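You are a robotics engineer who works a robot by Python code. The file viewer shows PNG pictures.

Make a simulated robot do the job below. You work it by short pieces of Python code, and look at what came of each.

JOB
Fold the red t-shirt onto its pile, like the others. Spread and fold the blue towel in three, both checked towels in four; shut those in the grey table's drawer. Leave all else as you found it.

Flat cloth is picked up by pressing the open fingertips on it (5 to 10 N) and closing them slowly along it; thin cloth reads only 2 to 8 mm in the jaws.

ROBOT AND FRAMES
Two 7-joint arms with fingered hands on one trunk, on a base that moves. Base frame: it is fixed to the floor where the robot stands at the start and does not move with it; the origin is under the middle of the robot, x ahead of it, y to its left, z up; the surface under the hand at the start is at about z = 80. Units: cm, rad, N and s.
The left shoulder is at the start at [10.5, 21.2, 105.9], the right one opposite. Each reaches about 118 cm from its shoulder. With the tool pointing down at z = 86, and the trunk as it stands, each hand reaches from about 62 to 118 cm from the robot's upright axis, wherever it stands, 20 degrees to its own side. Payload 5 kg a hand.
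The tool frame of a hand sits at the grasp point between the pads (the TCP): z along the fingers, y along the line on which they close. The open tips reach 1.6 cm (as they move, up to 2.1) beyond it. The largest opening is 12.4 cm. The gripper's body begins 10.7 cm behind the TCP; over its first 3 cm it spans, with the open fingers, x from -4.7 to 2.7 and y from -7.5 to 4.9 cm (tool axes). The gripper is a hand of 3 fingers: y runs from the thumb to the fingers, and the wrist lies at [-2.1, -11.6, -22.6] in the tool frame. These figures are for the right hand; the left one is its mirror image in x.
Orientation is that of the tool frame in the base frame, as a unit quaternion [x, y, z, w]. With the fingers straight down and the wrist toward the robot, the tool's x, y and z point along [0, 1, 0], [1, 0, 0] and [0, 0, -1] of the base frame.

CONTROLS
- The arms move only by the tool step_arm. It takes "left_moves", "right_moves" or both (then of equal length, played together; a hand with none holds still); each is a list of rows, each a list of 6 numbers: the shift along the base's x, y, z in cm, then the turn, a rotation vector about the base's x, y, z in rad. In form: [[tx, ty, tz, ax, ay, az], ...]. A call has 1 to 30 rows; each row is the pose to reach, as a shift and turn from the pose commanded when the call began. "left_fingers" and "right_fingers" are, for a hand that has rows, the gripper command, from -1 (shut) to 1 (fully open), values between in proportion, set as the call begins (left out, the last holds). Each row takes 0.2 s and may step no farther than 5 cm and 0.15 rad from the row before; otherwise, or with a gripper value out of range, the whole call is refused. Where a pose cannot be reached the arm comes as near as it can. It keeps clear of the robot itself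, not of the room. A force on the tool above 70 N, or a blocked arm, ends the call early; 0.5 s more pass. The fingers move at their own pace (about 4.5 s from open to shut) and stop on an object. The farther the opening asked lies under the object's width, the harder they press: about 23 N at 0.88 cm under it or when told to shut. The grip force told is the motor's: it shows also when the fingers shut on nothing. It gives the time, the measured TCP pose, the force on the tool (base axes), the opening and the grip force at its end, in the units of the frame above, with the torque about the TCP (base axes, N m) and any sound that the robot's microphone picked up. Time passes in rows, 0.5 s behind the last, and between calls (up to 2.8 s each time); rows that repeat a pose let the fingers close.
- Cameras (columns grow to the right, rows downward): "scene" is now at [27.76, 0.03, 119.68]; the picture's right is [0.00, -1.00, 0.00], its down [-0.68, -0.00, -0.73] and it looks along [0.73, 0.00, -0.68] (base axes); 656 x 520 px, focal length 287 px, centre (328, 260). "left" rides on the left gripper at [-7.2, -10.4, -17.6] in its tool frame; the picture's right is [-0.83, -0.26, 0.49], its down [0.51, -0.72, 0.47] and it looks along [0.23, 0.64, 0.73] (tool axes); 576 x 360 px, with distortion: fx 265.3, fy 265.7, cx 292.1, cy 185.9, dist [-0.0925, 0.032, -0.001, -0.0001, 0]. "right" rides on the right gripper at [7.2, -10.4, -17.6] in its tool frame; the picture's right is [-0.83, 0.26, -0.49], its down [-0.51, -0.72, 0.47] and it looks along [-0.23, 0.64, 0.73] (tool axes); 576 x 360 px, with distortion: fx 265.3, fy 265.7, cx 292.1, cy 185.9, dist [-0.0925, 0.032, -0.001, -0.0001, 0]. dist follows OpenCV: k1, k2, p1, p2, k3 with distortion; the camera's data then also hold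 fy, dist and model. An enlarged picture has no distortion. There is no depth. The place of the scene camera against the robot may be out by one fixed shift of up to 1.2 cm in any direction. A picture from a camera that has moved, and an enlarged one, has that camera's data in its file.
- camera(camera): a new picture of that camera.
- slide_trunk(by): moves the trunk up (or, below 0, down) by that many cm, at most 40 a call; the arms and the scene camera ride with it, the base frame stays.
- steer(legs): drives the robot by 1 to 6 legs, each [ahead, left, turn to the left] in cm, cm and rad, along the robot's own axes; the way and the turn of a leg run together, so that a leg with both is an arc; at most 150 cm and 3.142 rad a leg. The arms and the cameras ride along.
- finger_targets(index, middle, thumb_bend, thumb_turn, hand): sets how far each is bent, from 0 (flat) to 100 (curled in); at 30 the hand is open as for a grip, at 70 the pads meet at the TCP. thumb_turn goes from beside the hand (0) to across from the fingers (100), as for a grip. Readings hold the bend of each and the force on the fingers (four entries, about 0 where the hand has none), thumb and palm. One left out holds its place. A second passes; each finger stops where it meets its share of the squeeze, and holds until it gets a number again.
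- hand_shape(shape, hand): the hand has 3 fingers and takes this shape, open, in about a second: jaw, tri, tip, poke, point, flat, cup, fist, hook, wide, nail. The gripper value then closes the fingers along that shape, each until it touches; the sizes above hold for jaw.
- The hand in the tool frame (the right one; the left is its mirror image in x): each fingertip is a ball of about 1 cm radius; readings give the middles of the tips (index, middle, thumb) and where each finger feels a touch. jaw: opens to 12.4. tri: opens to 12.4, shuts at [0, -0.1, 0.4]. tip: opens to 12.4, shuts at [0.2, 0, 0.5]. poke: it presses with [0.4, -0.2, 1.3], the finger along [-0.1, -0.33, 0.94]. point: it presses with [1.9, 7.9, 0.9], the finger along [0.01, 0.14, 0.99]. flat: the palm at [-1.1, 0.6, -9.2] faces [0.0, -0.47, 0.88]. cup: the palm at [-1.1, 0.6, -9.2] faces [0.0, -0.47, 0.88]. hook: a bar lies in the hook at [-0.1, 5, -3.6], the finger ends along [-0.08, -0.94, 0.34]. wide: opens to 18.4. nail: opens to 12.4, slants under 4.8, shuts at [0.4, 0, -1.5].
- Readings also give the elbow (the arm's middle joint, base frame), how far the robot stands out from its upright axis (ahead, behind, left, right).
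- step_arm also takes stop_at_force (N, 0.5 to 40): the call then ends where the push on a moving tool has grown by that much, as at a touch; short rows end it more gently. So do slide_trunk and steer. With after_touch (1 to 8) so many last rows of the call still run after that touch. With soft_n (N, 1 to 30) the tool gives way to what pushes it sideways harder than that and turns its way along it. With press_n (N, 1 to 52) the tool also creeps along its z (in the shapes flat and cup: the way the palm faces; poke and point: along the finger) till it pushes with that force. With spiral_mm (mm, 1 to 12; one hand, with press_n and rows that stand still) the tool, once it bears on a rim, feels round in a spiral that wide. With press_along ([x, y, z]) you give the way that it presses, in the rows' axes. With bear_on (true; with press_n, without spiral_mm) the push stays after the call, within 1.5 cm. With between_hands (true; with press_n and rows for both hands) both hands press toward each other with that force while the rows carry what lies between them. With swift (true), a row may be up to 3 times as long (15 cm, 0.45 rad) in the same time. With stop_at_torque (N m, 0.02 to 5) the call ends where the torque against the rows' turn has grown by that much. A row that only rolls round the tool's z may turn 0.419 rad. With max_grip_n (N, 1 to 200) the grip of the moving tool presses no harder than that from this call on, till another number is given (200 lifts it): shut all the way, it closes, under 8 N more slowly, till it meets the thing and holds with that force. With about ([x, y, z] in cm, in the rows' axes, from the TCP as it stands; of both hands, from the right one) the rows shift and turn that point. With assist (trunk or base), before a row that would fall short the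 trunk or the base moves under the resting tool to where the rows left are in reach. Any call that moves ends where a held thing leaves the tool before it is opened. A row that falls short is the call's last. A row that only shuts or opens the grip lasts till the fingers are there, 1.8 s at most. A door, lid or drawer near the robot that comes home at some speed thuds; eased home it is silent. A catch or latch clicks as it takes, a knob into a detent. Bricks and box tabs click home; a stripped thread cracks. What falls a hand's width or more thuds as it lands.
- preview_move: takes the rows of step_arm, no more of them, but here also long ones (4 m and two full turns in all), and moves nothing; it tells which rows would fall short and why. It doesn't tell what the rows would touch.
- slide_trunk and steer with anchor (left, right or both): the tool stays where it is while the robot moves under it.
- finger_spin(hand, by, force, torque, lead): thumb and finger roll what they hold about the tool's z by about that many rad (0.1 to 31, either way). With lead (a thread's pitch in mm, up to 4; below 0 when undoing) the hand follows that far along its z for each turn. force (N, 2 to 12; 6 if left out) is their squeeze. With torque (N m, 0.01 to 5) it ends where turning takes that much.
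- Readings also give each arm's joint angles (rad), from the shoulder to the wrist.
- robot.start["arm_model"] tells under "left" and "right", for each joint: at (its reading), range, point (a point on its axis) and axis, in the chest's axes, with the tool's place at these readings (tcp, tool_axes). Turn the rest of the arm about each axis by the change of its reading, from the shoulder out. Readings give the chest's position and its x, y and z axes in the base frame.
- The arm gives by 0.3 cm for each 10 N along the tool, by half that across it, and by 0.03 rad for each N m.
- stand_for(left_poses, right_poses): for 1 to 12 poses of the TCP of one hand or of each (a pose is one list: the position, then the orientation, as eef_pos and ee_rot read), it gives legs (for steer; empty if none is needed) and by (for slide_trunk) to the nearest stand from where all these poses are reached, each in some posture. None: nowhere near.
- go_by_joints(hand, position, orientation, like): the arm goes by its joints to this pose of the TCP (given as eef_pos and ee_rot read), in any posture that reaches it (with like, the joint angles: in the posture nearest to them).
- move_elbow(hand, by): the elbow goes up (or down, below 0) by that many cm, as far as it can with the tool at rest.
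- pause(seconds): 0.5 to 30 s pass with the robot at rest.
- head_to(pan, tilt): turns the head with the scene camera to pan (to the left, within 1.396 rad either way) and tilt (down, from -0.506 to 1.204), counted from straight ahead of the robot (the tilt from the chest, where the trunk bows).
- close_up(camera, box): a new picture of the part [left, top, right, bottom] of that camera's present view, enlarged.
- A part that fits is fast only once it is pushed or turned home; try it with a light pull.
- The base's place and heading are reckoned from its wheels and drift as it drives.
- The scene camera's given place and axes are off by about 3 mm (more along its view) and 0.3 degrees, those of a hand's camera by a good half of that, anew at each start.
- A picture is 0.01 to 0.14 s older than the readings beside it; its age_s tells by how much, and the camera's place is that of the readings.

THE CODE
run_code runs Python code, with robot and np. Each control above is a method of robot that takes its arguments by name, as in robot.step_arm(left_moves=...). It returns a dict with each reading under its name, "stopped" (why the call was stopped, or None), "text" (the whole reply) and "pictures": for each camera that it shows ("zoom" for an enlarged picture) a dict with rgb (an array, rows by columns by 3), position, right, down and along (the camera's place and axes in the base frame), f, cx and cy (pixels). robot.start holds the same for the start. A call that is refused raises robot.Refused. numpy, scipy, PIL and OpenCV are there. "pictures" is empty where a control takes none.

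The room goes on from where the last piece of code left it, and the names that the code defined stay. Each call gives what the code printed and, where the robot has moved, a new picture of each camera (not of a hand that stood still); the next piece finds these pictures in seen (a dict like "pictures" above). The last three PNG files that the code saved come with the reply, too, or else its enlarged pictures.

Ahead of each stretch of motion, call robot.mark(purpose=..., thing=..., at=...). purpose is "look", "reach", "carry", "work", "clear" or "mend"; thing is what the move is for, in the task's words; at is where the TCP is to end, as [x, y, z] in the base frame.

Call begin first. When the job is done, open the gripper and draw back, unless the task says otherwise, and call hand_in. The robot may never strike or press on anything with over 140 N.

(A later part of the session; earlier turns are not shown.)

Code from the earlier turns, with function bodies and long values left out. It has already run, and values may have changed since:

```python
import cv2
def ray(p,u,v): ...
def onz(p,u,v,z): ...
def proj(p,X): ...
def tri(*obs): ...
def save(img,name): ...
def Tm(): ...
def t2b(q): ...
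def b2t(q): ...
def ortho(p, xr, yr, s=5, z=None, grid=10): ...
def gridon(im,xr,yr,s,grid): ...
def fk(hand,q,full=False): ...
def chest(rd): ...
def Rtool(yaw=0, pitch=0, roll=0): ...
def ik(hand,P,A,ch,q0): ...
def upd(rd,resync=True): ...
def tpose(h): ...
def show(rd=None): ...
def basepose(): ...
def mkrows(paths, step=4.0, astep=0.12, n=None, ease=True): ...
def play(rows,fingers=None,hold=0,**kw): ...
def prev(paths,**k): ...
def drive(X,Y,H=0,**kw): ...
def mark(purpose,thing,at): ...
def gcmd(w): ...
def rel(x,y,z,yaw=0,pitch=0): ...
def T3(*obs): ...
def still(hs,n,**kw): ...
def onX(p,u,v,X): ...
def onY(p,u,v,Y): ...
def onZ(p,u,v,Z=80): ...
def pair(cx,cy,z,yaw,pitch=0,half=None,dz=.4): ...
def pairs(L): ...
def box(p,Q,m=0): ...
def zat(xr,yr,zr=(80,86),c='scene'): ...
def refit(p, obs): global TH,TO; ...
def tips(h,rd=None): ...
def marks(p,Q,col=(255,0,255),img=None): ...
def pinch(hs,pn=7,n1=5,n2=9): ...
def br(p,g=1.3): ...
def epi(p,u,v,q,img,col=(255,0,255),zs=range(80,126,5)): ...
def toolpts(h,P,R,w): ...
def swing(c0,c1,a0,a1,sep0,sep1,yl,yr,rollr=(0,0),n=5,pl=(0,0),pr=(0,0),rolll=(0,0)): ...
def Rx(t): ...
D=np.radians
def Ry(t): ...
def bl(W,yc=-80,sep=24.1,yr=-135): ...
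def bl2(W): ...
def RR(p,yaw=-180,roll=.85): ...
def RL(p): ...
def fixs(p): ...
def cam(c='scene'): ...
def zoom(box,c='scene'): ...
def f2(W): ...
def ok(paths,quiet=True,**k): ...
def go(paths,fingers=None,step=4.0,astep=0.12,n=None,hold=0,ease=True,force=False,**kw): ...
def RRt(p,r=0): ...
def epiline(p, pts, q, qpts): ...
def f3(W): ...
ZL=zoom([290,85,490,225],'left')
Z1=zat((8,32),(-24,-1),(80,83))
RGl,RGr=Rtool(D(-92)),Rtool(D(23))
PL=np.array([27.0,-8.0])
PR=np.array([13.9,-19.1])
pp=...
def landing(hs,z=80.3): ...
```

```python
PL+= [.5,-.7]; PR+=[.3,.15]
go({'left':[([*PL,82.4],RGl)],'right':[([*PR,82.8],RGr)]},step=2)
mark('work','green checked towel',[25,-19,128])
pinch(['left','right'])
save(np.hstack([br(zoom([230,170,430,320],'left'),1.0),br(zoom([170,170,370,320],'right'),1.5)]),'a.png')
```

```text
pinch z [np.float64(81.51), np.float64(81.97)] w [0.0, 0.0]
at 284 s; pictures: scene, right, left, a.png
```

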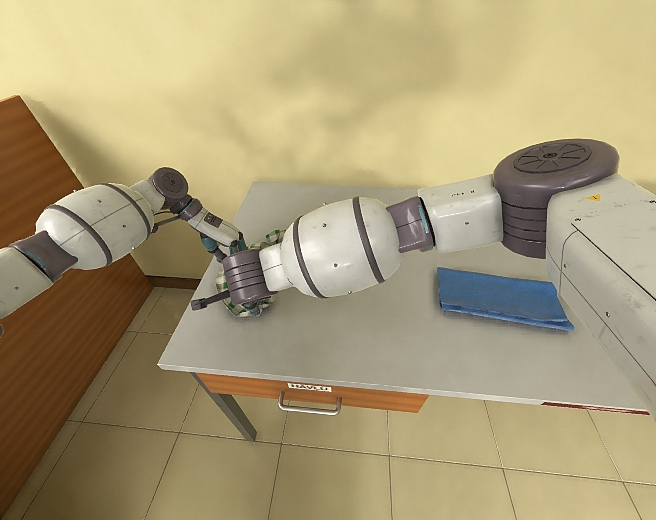

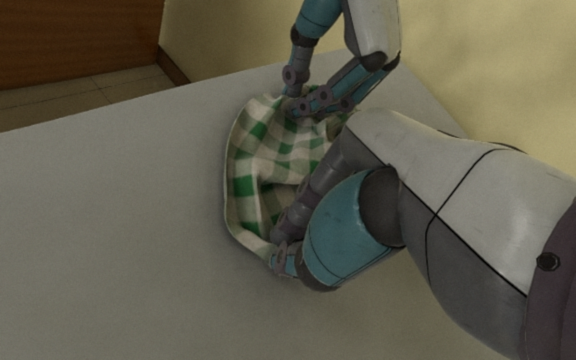

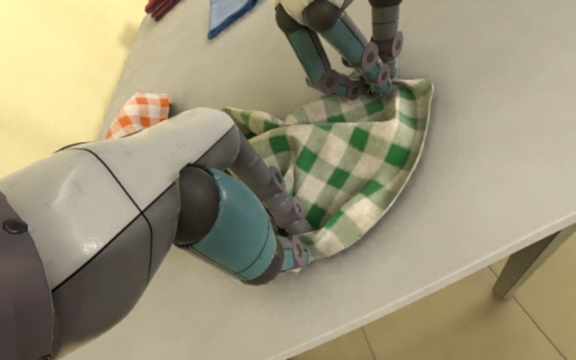

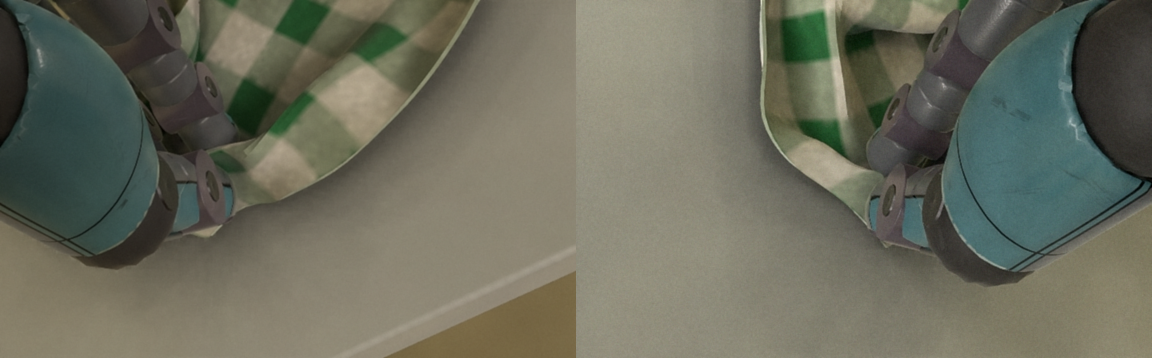

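```python
pp={'left':[([27.5,-8.8,87],RGl),([27,-10,103],Rtool(D(-72))),([25,-17,127],Rtool(D(-35)))],'right':[([14.3,-19.5,87.4],RGr),([17,-27.5,103.4],Rtool(D(25))),([25,-39.3,127.4],Rtool(D(28)))]}
go(pp,step=3); upd(robot.head_to(pan=0.15,tilt=0.65)); show()
save(br(zat((15,35),(-45,-12),(80,130)),1.1),'a.png')
```

```text
t 289.5 stopped None base [-47.77 -42.69  -0.01]
  left [ 25.06 -17.04 126.61] F [ 0.23 -1.54  0.  ] w 0.0 gf 22.8 [0.0, 0.0, 0.0, 0.0, 0.0, 0.1] q [ 1.87  0.98 -0.93  1.78  1.51 -1.48  0.17]
  right [ 25.11 -39.3  127.04] F [-0.2   1.22 -0.2 ] w 0.0 gf 22.9 [0.0, 0.0, 0.1, 0.1, 0.0, 0.0] q [ 2.41  0.55 -1.64  1.77 -1.64  1.17 -2.34]
at 290 s; pictures: scene, right, left, a.png
```

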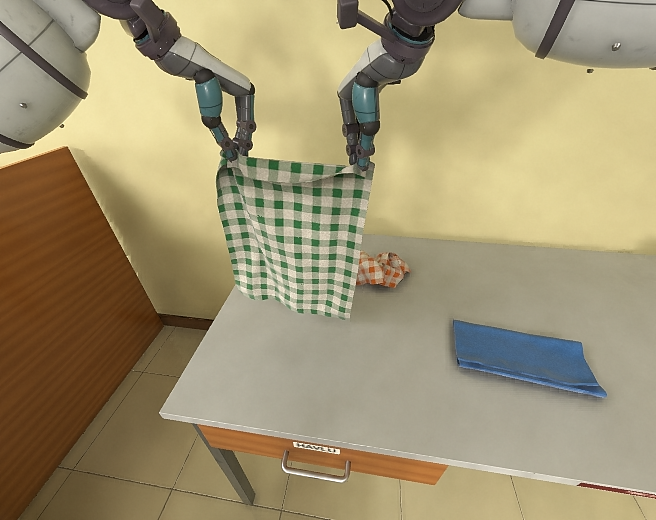

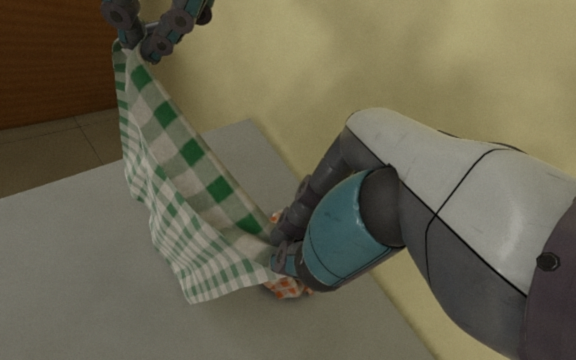

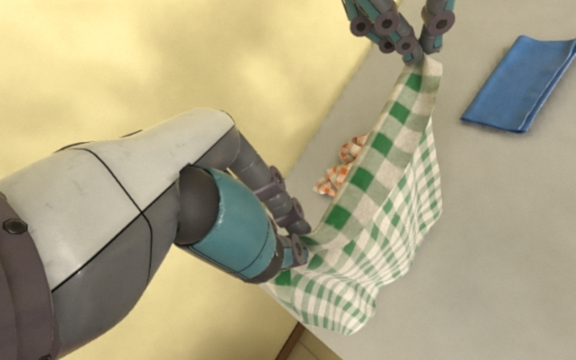

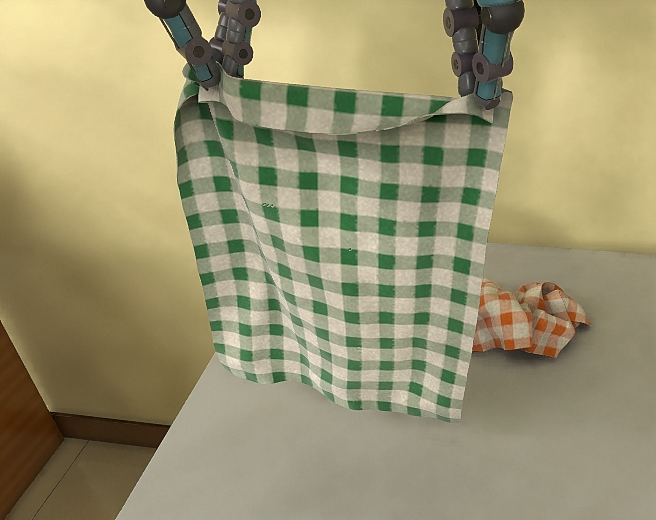

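```python
S=cam();L=cam('left');Rr=cam('right')
Zs=zat((15,35),(-45,-12),(80,130)); save(br(Zs,1.1),'a.png')
a=zoom([100,180,300,320],'right'); b=zoom([255,150,475,345],'left'); save(np.hstack([br(a,1.5),br(b,1)]),'b.png')
```

```text
at 292 s; pictures: a.png, b.png
```

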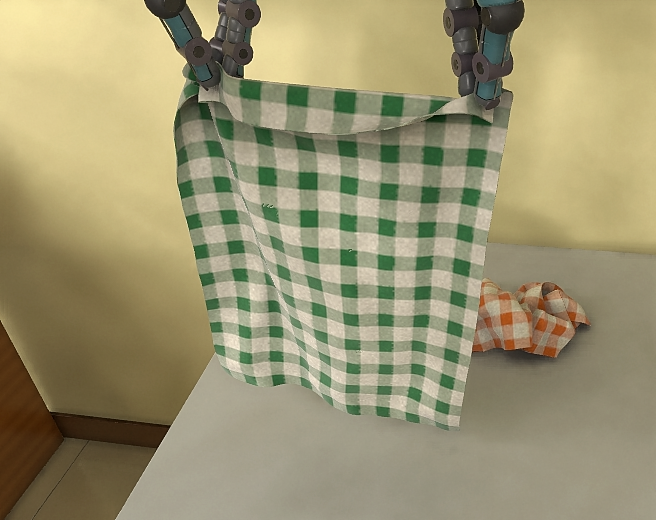

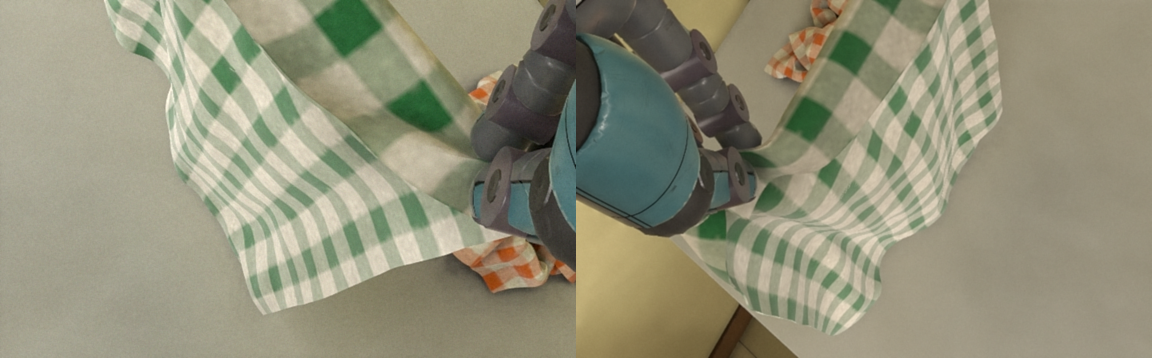

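```python
print(T3((Zs,458,431),(a,263,315)))
def gp(W,yc,sep=22.1,yl=-10,yr=15):
    return {'left':[([x,yc+sep/2,z],Ry(-p)@Rtool(D(yl))) for x,z,p in W],'right':[([x,yc-sep/2,z+.45],Ry(-p)@Rtool(D(yr))) for x,z,p in W]}
pp=gp([(36,126,0),(44,124,0)],-20)
mark('work','green checked towel',[5,-9,84])
go(pp,step=3); show()
save(br(zat((35,50),(-40,-2),(80,128)),1.1),'a.png')
```

```text
(array([ 25.09, -39.29,  82.73]), array([0.14, 0.14]))
t 294.2 stopped None base [-47.77 -42.69  -0.01]
  left [ 44.01  -8.95 124.09] F [ 0.38 -0.38  0.1 ] w 0.0 gf 23.4 [0.1, 0.0, 0.0, 0.0, 0.0, 0.0] q [ 1.94  0.77 -1.04  1.26  1.2  -1.41  0.25]
  right [ 44.   -31.04 124.5 ] F [-0.17  0.14 -0.1 ] w 0.0 gf 22.8 [0.1, 0.0, 0.1, 0.1, 0.0, 0.0] q [ 2.3   0.17 -1.68  1.09 -1.68  1.15 -2.43]
   ["left joints allow a turn about the tool's z of: [1.222, -2.269]", "right joints allow a turn about the tool's z of: [1.396, -0.349]"]
at 295 s; pictures: scene, right, left, a.png
```

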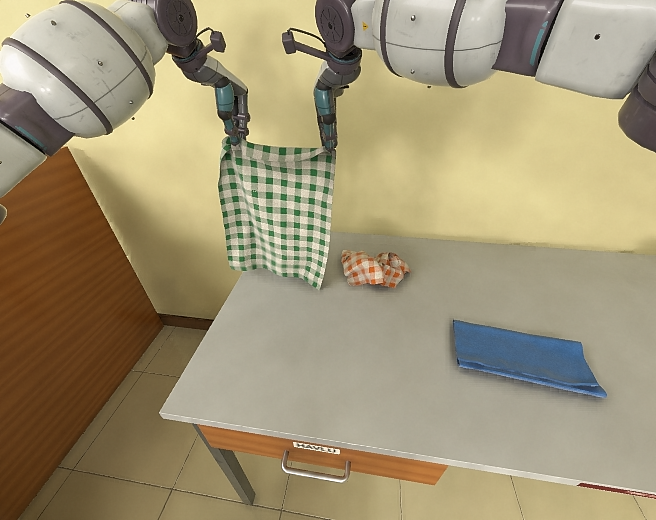

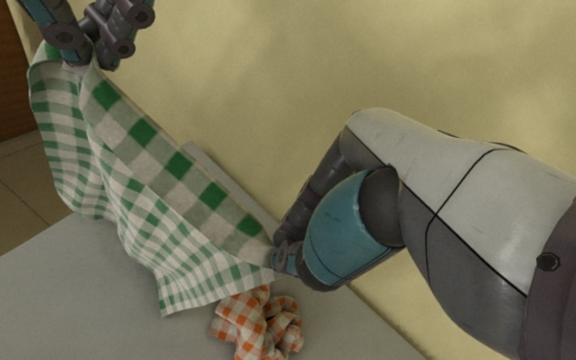

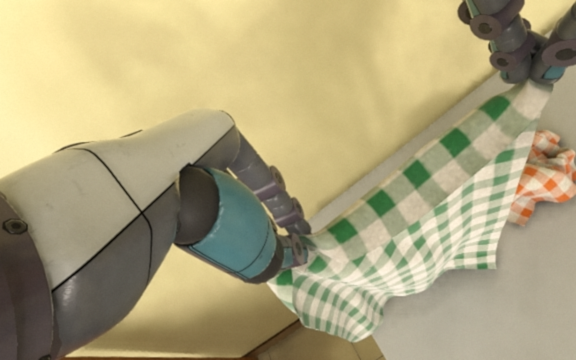

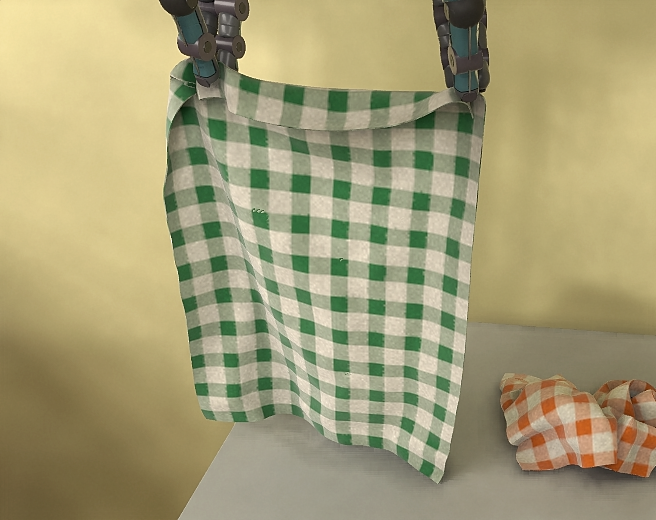

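```python
pp=gp([(47,127,.1),(51,126.3,.2),(46,122.5,.2),(37,114.5,.2),(26,104,.2),(15,93.5,.2),(6.5,86.2,.2)],-20.5)
go(pp,step=2.8); upd(robot.head_to(pan=0.15,tilt=0.8)); show()
Zg=zat((-3,55),(-40,-2),(80,84)); save(br(Zg,1.1),'b.png'); save(ortho(Zg,(-6,56),(-45,2),s=12,z=80.2,grid=5),'a.png')
```

```text
t 304.7 stopped None base [-47.77 -42.69  -0.01]
  left [ 6.52 -9.43 86.26] F [ 0.88 -0.27  0.3 ] w 0.0 gf 22.7 [0.0, 0.1, 0.0, 0.0, 0.0, 0.0] q [ 1.05  1.5  -1.2   2.35  0.24 -0.78  1.26]
  right [  6.49 -31.64  86.7 ] F [-0.68 -0.19  0.1 ] w 0.0 gf 22.7 [0.0, 0.1, 0.0, 0.0, 0.0, 0.1] q [ 1.95  0.3  -2.06  2.21 -2.74  1.46 -1.24]
at 305 s; pictures: scene, right, left, b.png, a.png
```

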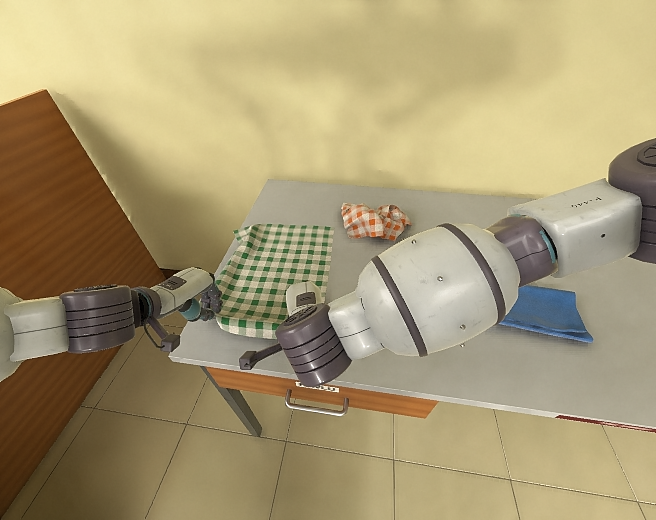

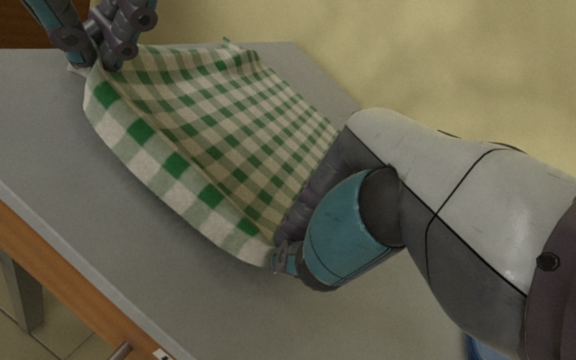

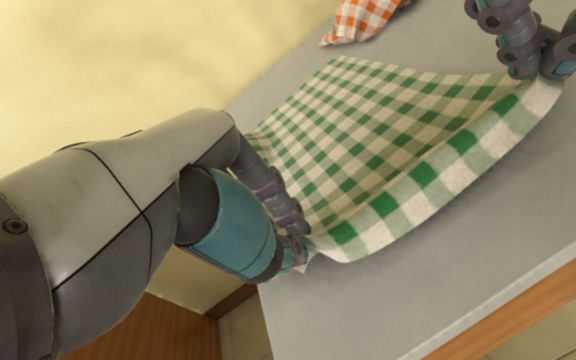

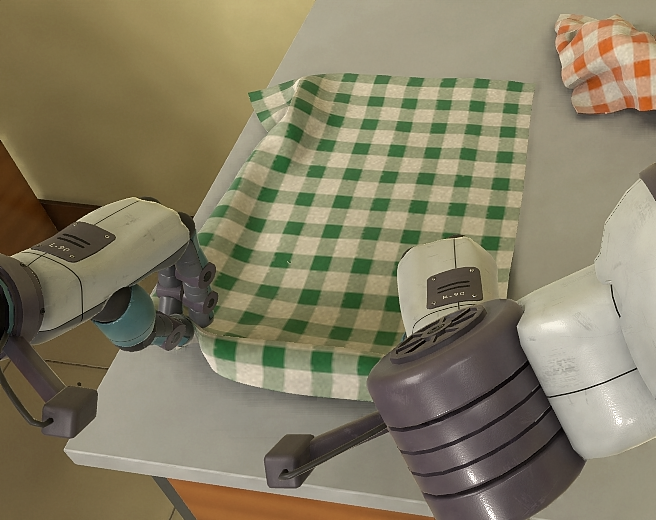

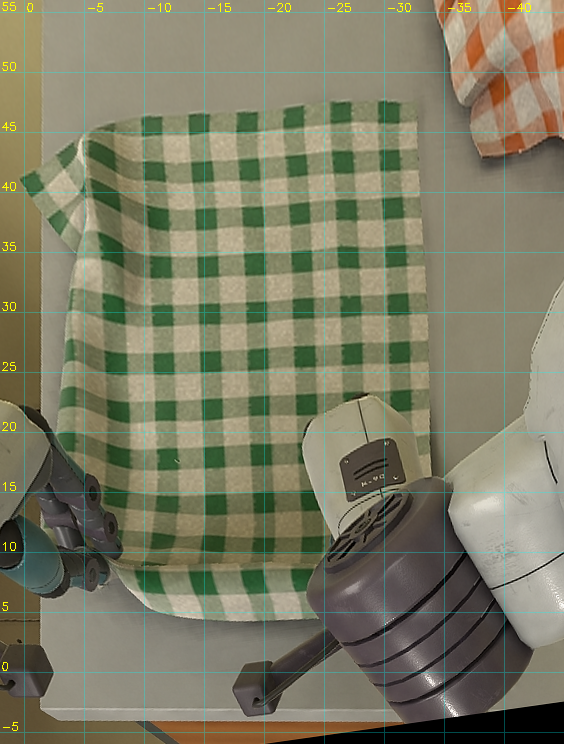

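```python
Rl=Rtool(D(-45)); Rr_=Rtool(D(20),.1)
def nf(W,xn=3.5,xf=40.7):
    return {'left':[([xf,y,z],Rl) for y,z in W],'right':[([xn,y,z+.45],Rr_) for y,z in W]}
for y0 in(-3,-12):
  a=nf([(-20,105),(y0,126),(y0-20,105),(y0-42,84)])
  a['left']=[([25,-20,92],Rl),([44.4,-29.5,83],Rl)]+a['left']; a['right']=[([7,-31.6,86],Rr_),([7,-31.6,84],Rr_)]+a['right']
  ok(a,quiet=False)
```

```text
42 rows; every row is in reach
40 rows; every row is in reach
at 305 s; pictures: scene
```

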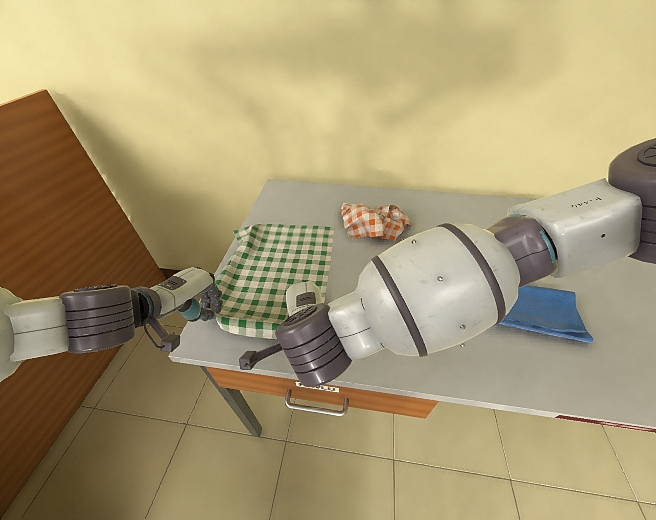

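```python
mark('mend','green checked towel',[44.4,-29.5,82])
go({'left':[([6,-9,85],Ry(-.2)@Rtool(D(-10)))],'right':[([6.5,-31.6,83.6],Rr_)]},fingers={'left':gcmd(4.5)},n=5,ease=False)
PL=np.array([44.3,-29.5])
go({'left':[([7,-8,91],Rtool(D(-15),.1)),([28,-17,94],Rtool(D(-35))),([42.5,-28,89],Rl),([*PL,85],Rl)]}); show()
landing(['left'])
```

```text
t 310.5 stopped None base [-47.77 -42.69  -0.01]
  left [ 44.29 -29.43  85.04] F [ 0.47 -0.34  0.4 ] w 4.46 gf 0.0 [0.1, 0.0, 0.1, 0.0, 0.0, 0.1] q [ 1.53  0.54 -1.15  1.14  1.34 -0.93 -0.32]
  right [  6.42 -31.44  83.61] F [-0.46 -0.2   0.1 ] w 0.0 gf 23.5 [0.1, 0.0, 0.1, 0.1, 0.1, 0.0] q [ 1.94  0.34 -2.09  2.17 -2.73  1.27 -1.29]
   ["left joints allow a turn about the tool's z of: [0.873, -2.618]"]
at 311 s; pictures: scene, right, left, a.png
```

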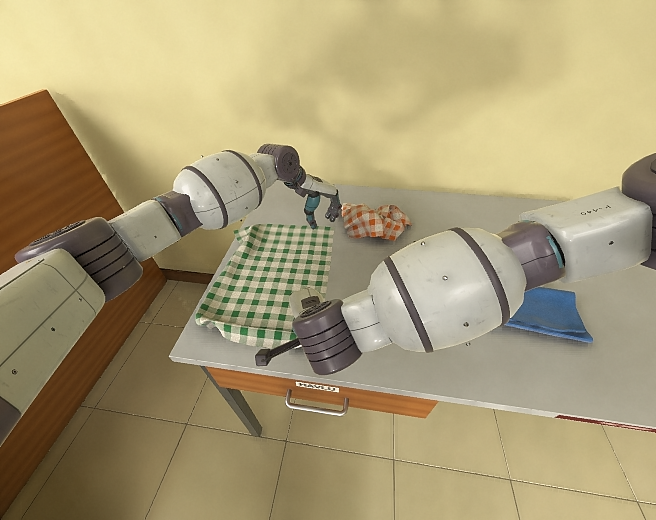

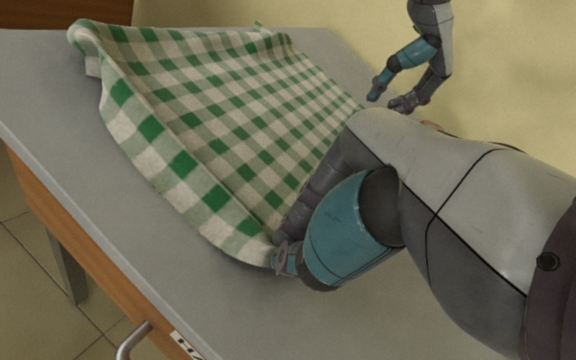

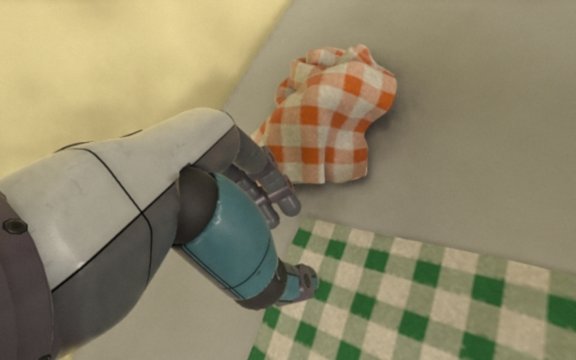

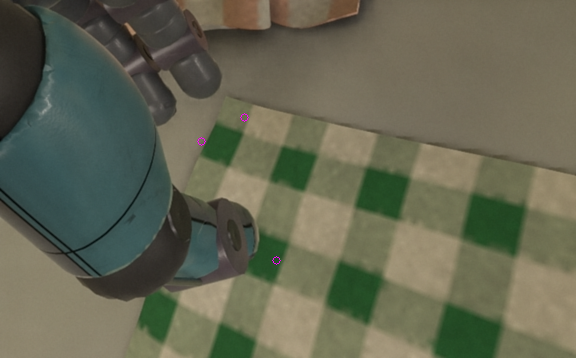

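```python
PL+=[-.6,0]
go({'left':[([*PL,82.4],Rl)],'right':[([7.3,-31.5,83.4],Rr_)]},step=2)
pinch(['left'])
save(br(zoom([230,170,430,320],'left'),1.0),'a.png')
pp={'left':[([43.5,-29,87],Rl),([42.3,-19,105],Rl),([40.7,-7,127],Rl)],'right':[([7.1,-30.5,87.5],Rr_),([5.5,-19.5,105.4],Rr_),([3.7,-7,127.4],Rr_)]}
mark('work','green checked towel',[40.7,-7,127])
go(pp,step=3); show()
save(br(zat((0,45),(-20,5),(80,130)),1.1),'b.png')
```

```text
pinch z [np.float64(81.51)] w [0.0]
t 321.3 stopped None base [-47.76 -42.69  -0.01]
  left [ 40.81  -6.95 126.57] F [ 0.38 -0.38  0.2 ] w 0.0 gf 2.9 [0.1, 0.0, 0.1, 0.0, 0.0, 0.0] q [ 1.98  0.78 -0.99  1.11  1.59 -1.5  -0.46]
  right [  3.86  -7.01 127.37] F [-0.39 -0.61 -0.3 ] w 0.0 gf 23.1 [0.0, 0.0, 0.0, 0.0, 0.0, 0.0] q [ 2.49 -0.07 -1.51  1.77 -1.82  1.45 -1.59]
   ["left joints allow a turn about the tool's z of: [0.524, -1.745]", "right joints allow a turn about the tool's z of: [1.396, -1.047]"]
at 322 s; pictures: scene, right, left, a.png, b.png
```

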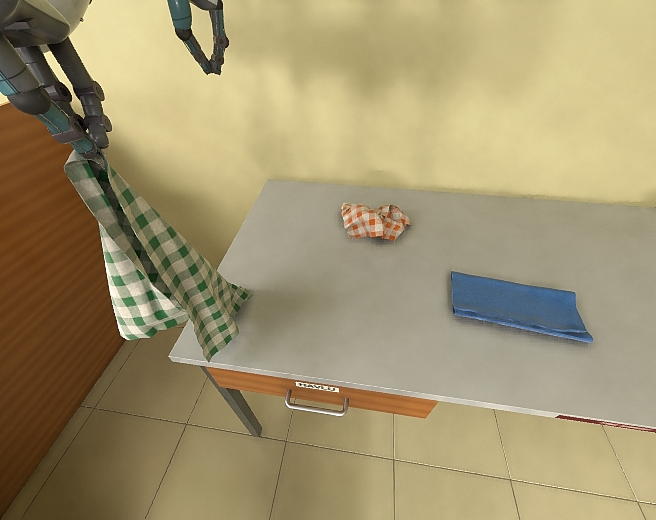

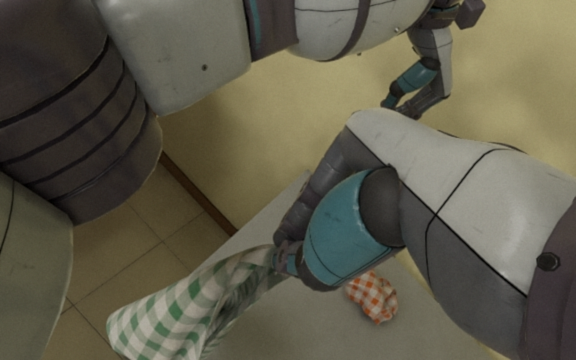

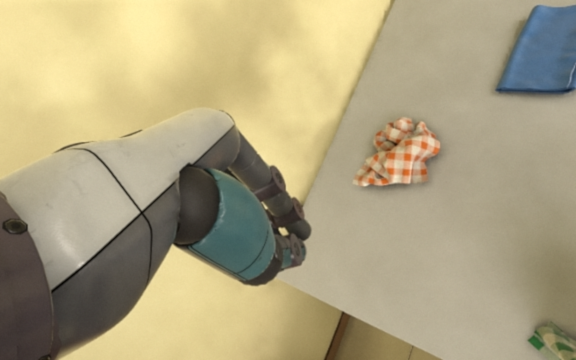

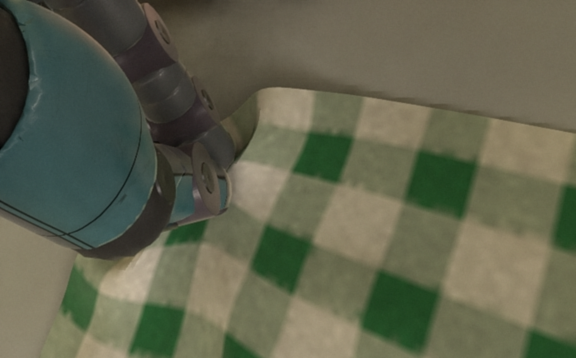

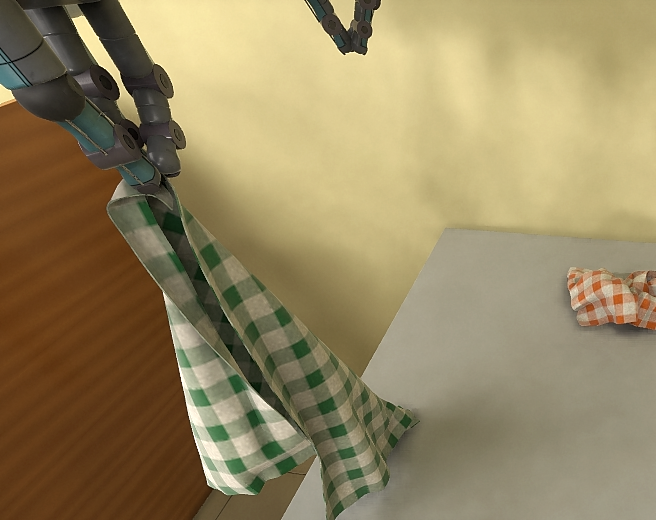

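```python
Rgl=Rtool(0,0,-D(72))
mark('mend','green checked towel',[20,-42,133])
pp={'left':[([38,-2,118],Rtool(D(-25),0,-.4)),([28,-6,105],Rtool(D(-8),0,-1.0)),([20,-16,99],Rgl)],'right':[([10,-18,133],Rr_),([17,-33,135],Rr_),([20,-42,133],Rr_)]}
go(pp,fingers={'left':gcmd(5)},step=3.2); upd(robot.head_to(pan=0.05,tilt=0.65)); show()
```

```text
t 327.8 stopped None base [-47.77 -42.69  -0.01]
  left [ 20.01 -16.05  98.56] F [ 0.16 -0.37  0.  ] w 4.87 gf 0.1 [0.1, 0.0, 0.0, 0.0, 0.0, 0.0] q [ 0.74  1.22 -0.6   1.83  2.47 -0.44 -0.  ]
  right [ 20.1  -42.15 132.94] F [-0.38 -0.38 -0.2 ] w 0.0 gf 23.3 [0.0, 0.0, 0.0, 0.0, 0.0, 0.1] q [ 2.4   0.64 -1.47  1.93 -1.76  1.35 -2.14]
at 328 s; pictures: scene, right, left
```

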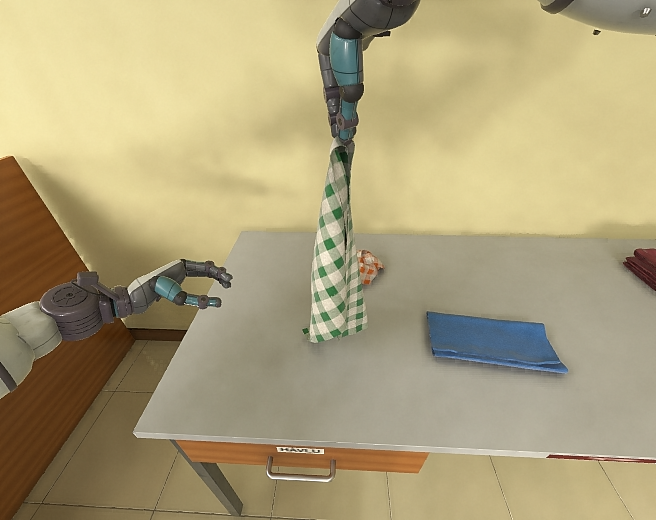

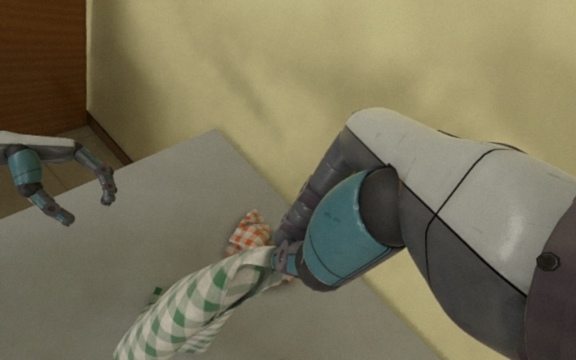

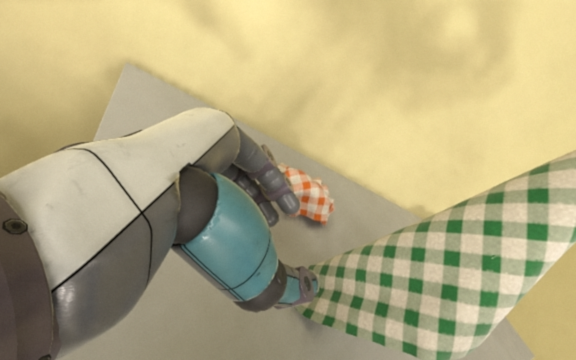

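```python
Za=zat((10,30),(-55,-28),(104,136)); Zb=zat((8,30),(-55,-25),(80,104))
save(np.hstack([br(Za,1.1),br(Zb,1.1)]),'a.png')
ZL=zat((10,30),(-52,-30),(80,105),'left'); ZR=zat((8,32),(-55,-28),(80,100),'right')
save(np.hstack([br(ZL,1.0),br(ZR,1.5)]),'b.png')
```

```text
at 331 s; pictures: a.png, b.png
```

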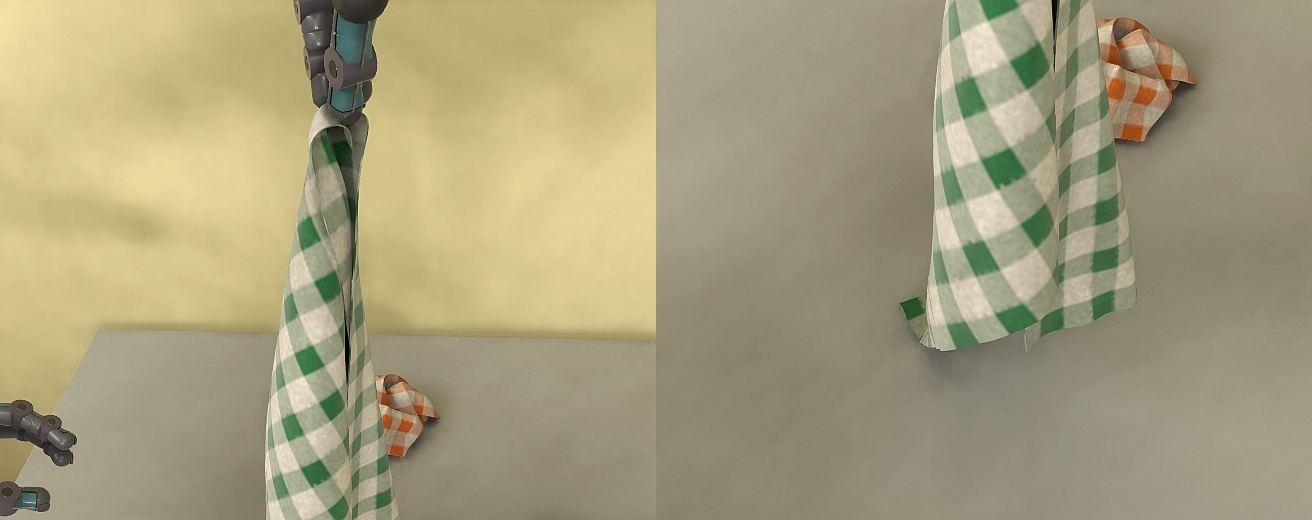

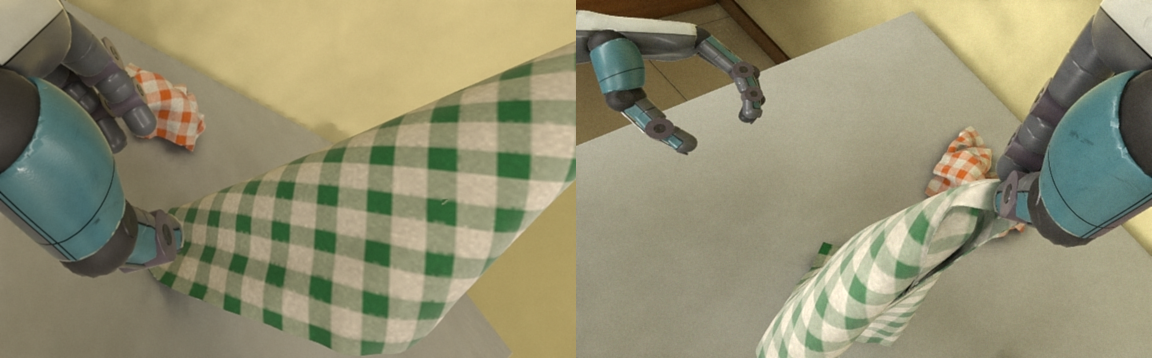

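```python
Zb=zoom([300,285,380,348]); ZR=zoom([100,280,240,360],'right')
a=br(ZR,1.5); a=epi(Zb,375,440,ZR,a,zs=range(86,100,2))
save(br(Zb,1.1),'a.png'); save(a,'b.png')
```

```text
at 331 s; pictures: a.png, b.png
```

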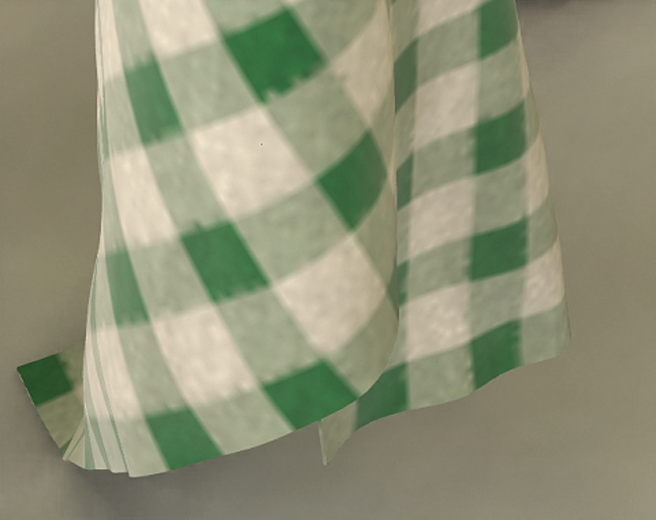

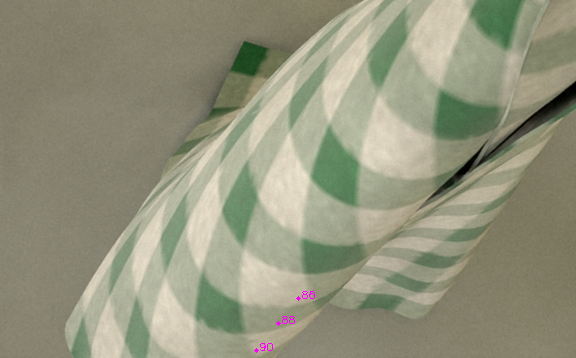

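```python
mark('look','green checked towel',[22,-44,137])
go({'right':[([22,-44,137],Rtool(D(-50),.05))],'left':[([21,-22,96],Rtool(0,0,-D(82)))]},astep=.1); show()
```

```text
t 334.9 stopped None base [-47.77 -42.69  -0.01]
  left [ 21.01 -21.92  96.07] F [ 0.15 -0.59  0.1 ] w 4.87 gf 0.1 [0.0, 0.0, 0.0, 0.0, 0.0, 0.0] q [ 0.68  1.01 -0.53  1.79  2.45 -0.45 -0.02]
  right [ 21.96 -44.   136.99] F [-0.31 -0.03 -0.4 ] w 0.0 gf 22.9 [0.1, 0.0, 0.1, 0.1, 0.1, 0.1] q [ 2.66  0.33 -1.76  1.62 -1.56  1.92 -1.15]
   ["left joints allow a turn about the tool's z of: [2.967, -3.142]", "right joints allow a turn about the tool's z of: [1.396, -1.745]"]
at 335 s; pictures: scene, right, left
```

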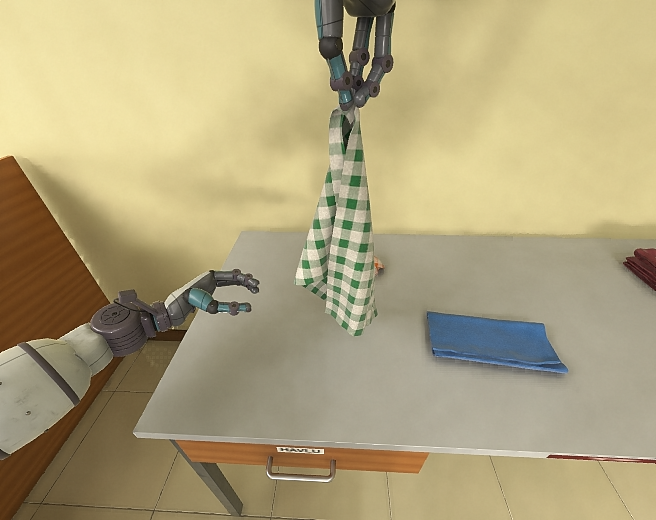

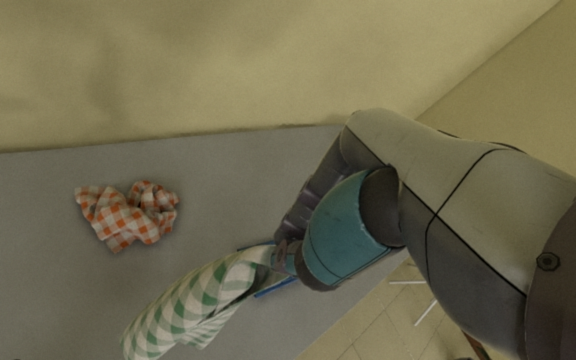

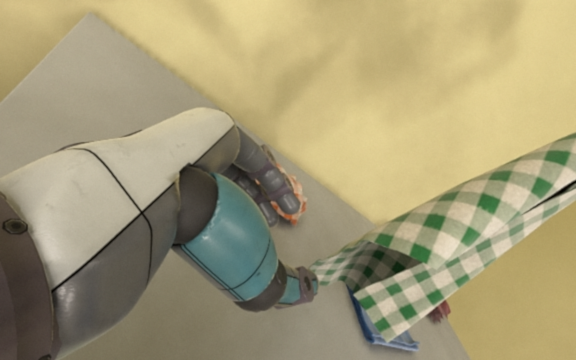

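```python
Zb=zat((12,32),(-54,-32),(82,106)); ZL=zoom([270,160,576,360],'left'); ZR=zoom([100,230,320,360],'right')
save(br(Zb,1.1),'a.png'); save(np.hstack([br(ZL,1.0),br(ZR,1.5)]),'b.png')
```

```text
at 335 s; pictures: a.png, b.png
```

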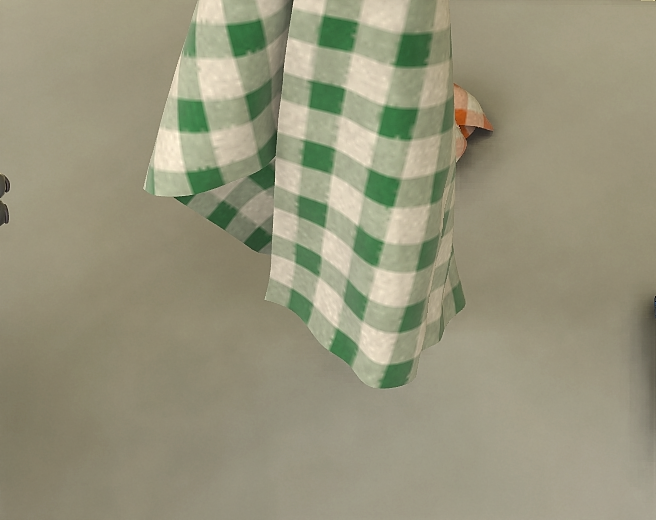

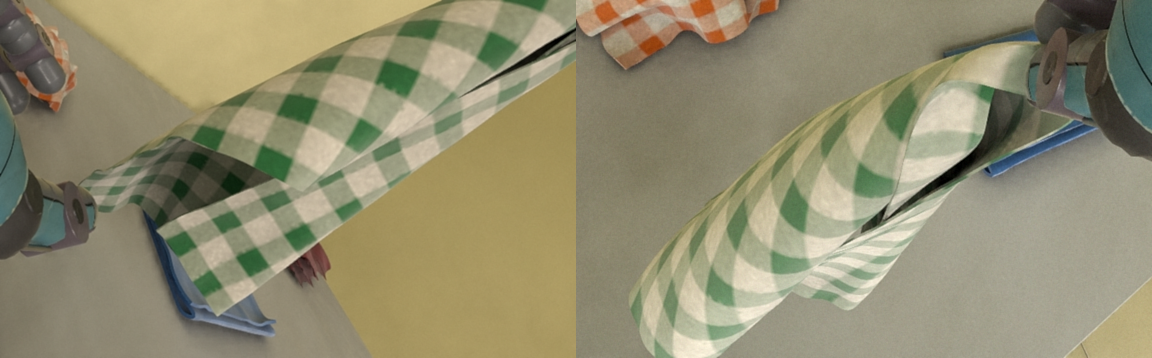

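```python
print('corner',T3((Zb,265,298),(ZL,157,229)))
print('bottom edge',T3((Zb,345,365),(ZL,205,298)),T3((Zb,385,388),(ZL,219,315)))
print('side edge',T3((Zb,274,195),(ZL,262,190)))
print('left lobe',T3((Zb,144,190),(ZL,290,182)),T3((Zb,200,193),(ZL,300,190)))
a=epi(Zb,265,298,ZL,br(ZL,1),zs=range(88,102,2)); a=epi(Zb,144,190,ZL,a,(255,255,0),zs=range(94,108,2)); a=epi(Zb,265,253,ZL,a,(0,255,255),zs=range(82,100,2))
save(cv2.resize(a,None,fx=1.5,fy=1.5),'a.png')
```

```text
corner (array([ 19.93, -39.56,  92.33]), array([0.04, 0.04]))
bottom edge (array([ 15.23, -44.41,  91.91]), array([0.02, 0.02])) (array([ 14.04, -46.71,  91.55]), array([0.03, 0.03]))
side edge (array([ 19.41, -40.14, 100.82]), array([0.32, 0.32]))
left lobe (array([ 17.25, -33.26, 103.21]), array([0.08, 0.08])) (array([ 17.3 , -36.25, 103.11]), array([0.04, 0.04]))
at 335 s; pictures: a.png
```

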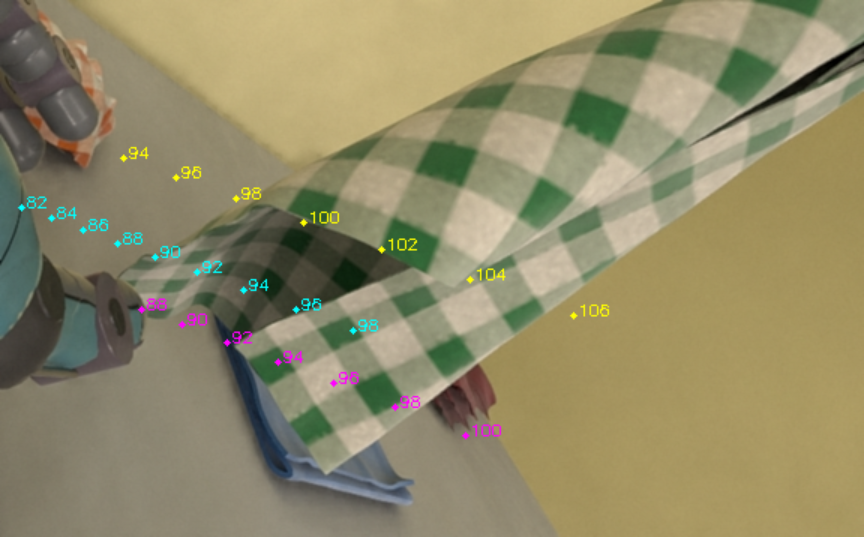

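```python
ZL2=zoom([300,215,440,320],'left')
a=br(ZL2,1.1)
for (u_,v_),c_ in(((178,198),(255,0,255)),((222,228),(255,255,0)),((265,253),(0,255,255))): a=epi(Zb,u_,v_,ZL2,a,c_,zs=range(80,104,2))
save(cv2.resize(a,None,fx=1.6,fy=1.6,interpolation=cv2.INTER_CUBIC),'a.png')
for q in((178,198),(222,228),(265,253)): print([tuple(np.round(onZ(Zb,*q,z),1)) for z in(84,88,92,96,100)])
```

```text
[(np.float64(37.7), np.float64(-31.8), np.float64(84.0)), (np.float64(33.4), np.float64(-32.5), np.float64(88.0)), (np.float64(29.0), np.float64(-33.2), np.float64(92.0)), (np.float64(24.7), np.float64(-33.9), np.float64(96.0)), (np.float64(20.3), np.float64(-34.6), np.float64(100.0))]
[(np.float64(34.5), np.float64(-35.6), np.float64(84.0)), (np.float64(30.4), np.float64(-36.0), np.float64(88.0)), (np.float64(26.2), np.float64(-36.4), np.float64(92.0)), (np.float64(22.1), np.float64(-36.9), np.float64(96.0)), (np.float64(17.9), np.float64(-37.3), np.float64(100.0))]
[(np.float64(32.0), np.float64(-39.0), np.float64(84.0)), (np.float64(28.0), np.float64(-39.2), np.float64(88.0)), (np.float64(24.0), np.float64(-39.4), np.float64(92.0)), (np.float64(20.1), np.float64(-39.6), np.float64(96.0)), (np.float64(16.1), np.float64(-39.8), np.float64(100.0))]
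at 335 s; pictures: a.png
```

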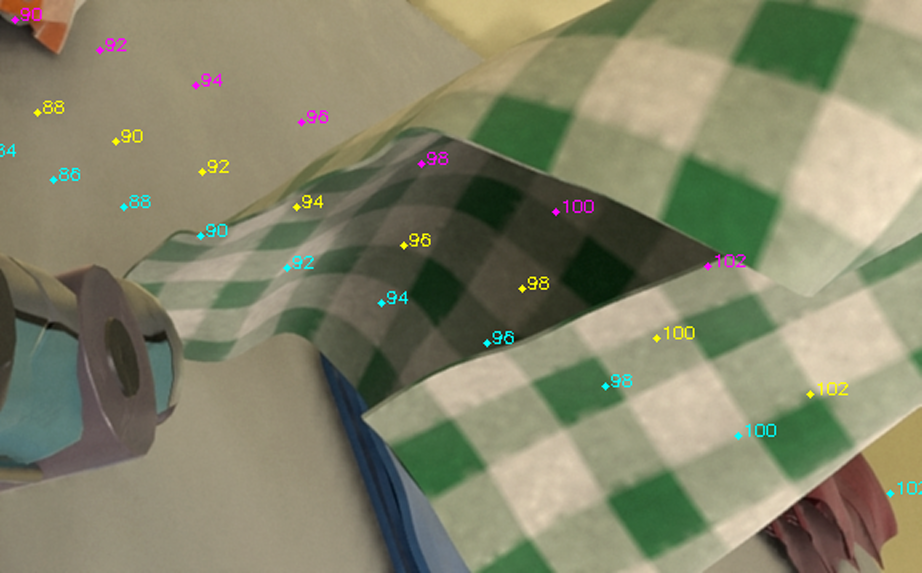

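```python
Rc=Rtool(D(-3),0,-D(84)); zc=Rc[:,2]; PC=np.array([18.3,-41.2,94.7])
mark('reach','green checked towel',PC)
go({'left':[(PC-9*zc+[.4,0,0],Rc),(PC-3*zc+[.4,0,0],Rc),(PC,Rc)]},fingers={'left':gcmd(3.8)},step=2.4); show()
Zb=zat((14,26),(-48,-32),(88,100)); ZL=zoom([230,160,430,320],'left')
save(np.hstack([br(Zb,1.1)[80:438],br(ZL,1.0)]),'a.png')
```

```text
t 337.7 stopped None base [-47.77 -42.69  -0.01]
  left [ 18.36 -41.16  94.79] F [ 0.17 -0.14  0.2 ] w 3.96 gf 0.0 [0.0, 0.1, 0.0, 0.0, 0.0, 0.1] q [ 0.92  0.88 -0.94  1.91  2.21 -0.13  0.2 ]
  right [ 21.96 -44.01 137.  ] F [-0.31 -0.03 -0.4 ] w 0.0 gf 23.0 [0.1, 0.0, 0.0, 0.0, 0.1, 0.0] q [ 2.67  0.33 -1.76  1.62 -1.56  1.92 -1.15]
   ["left joints allow a turn about the tool's z of: [3.316, -3.142]"]
at 338 s; pictures: scene, left, a.png
```

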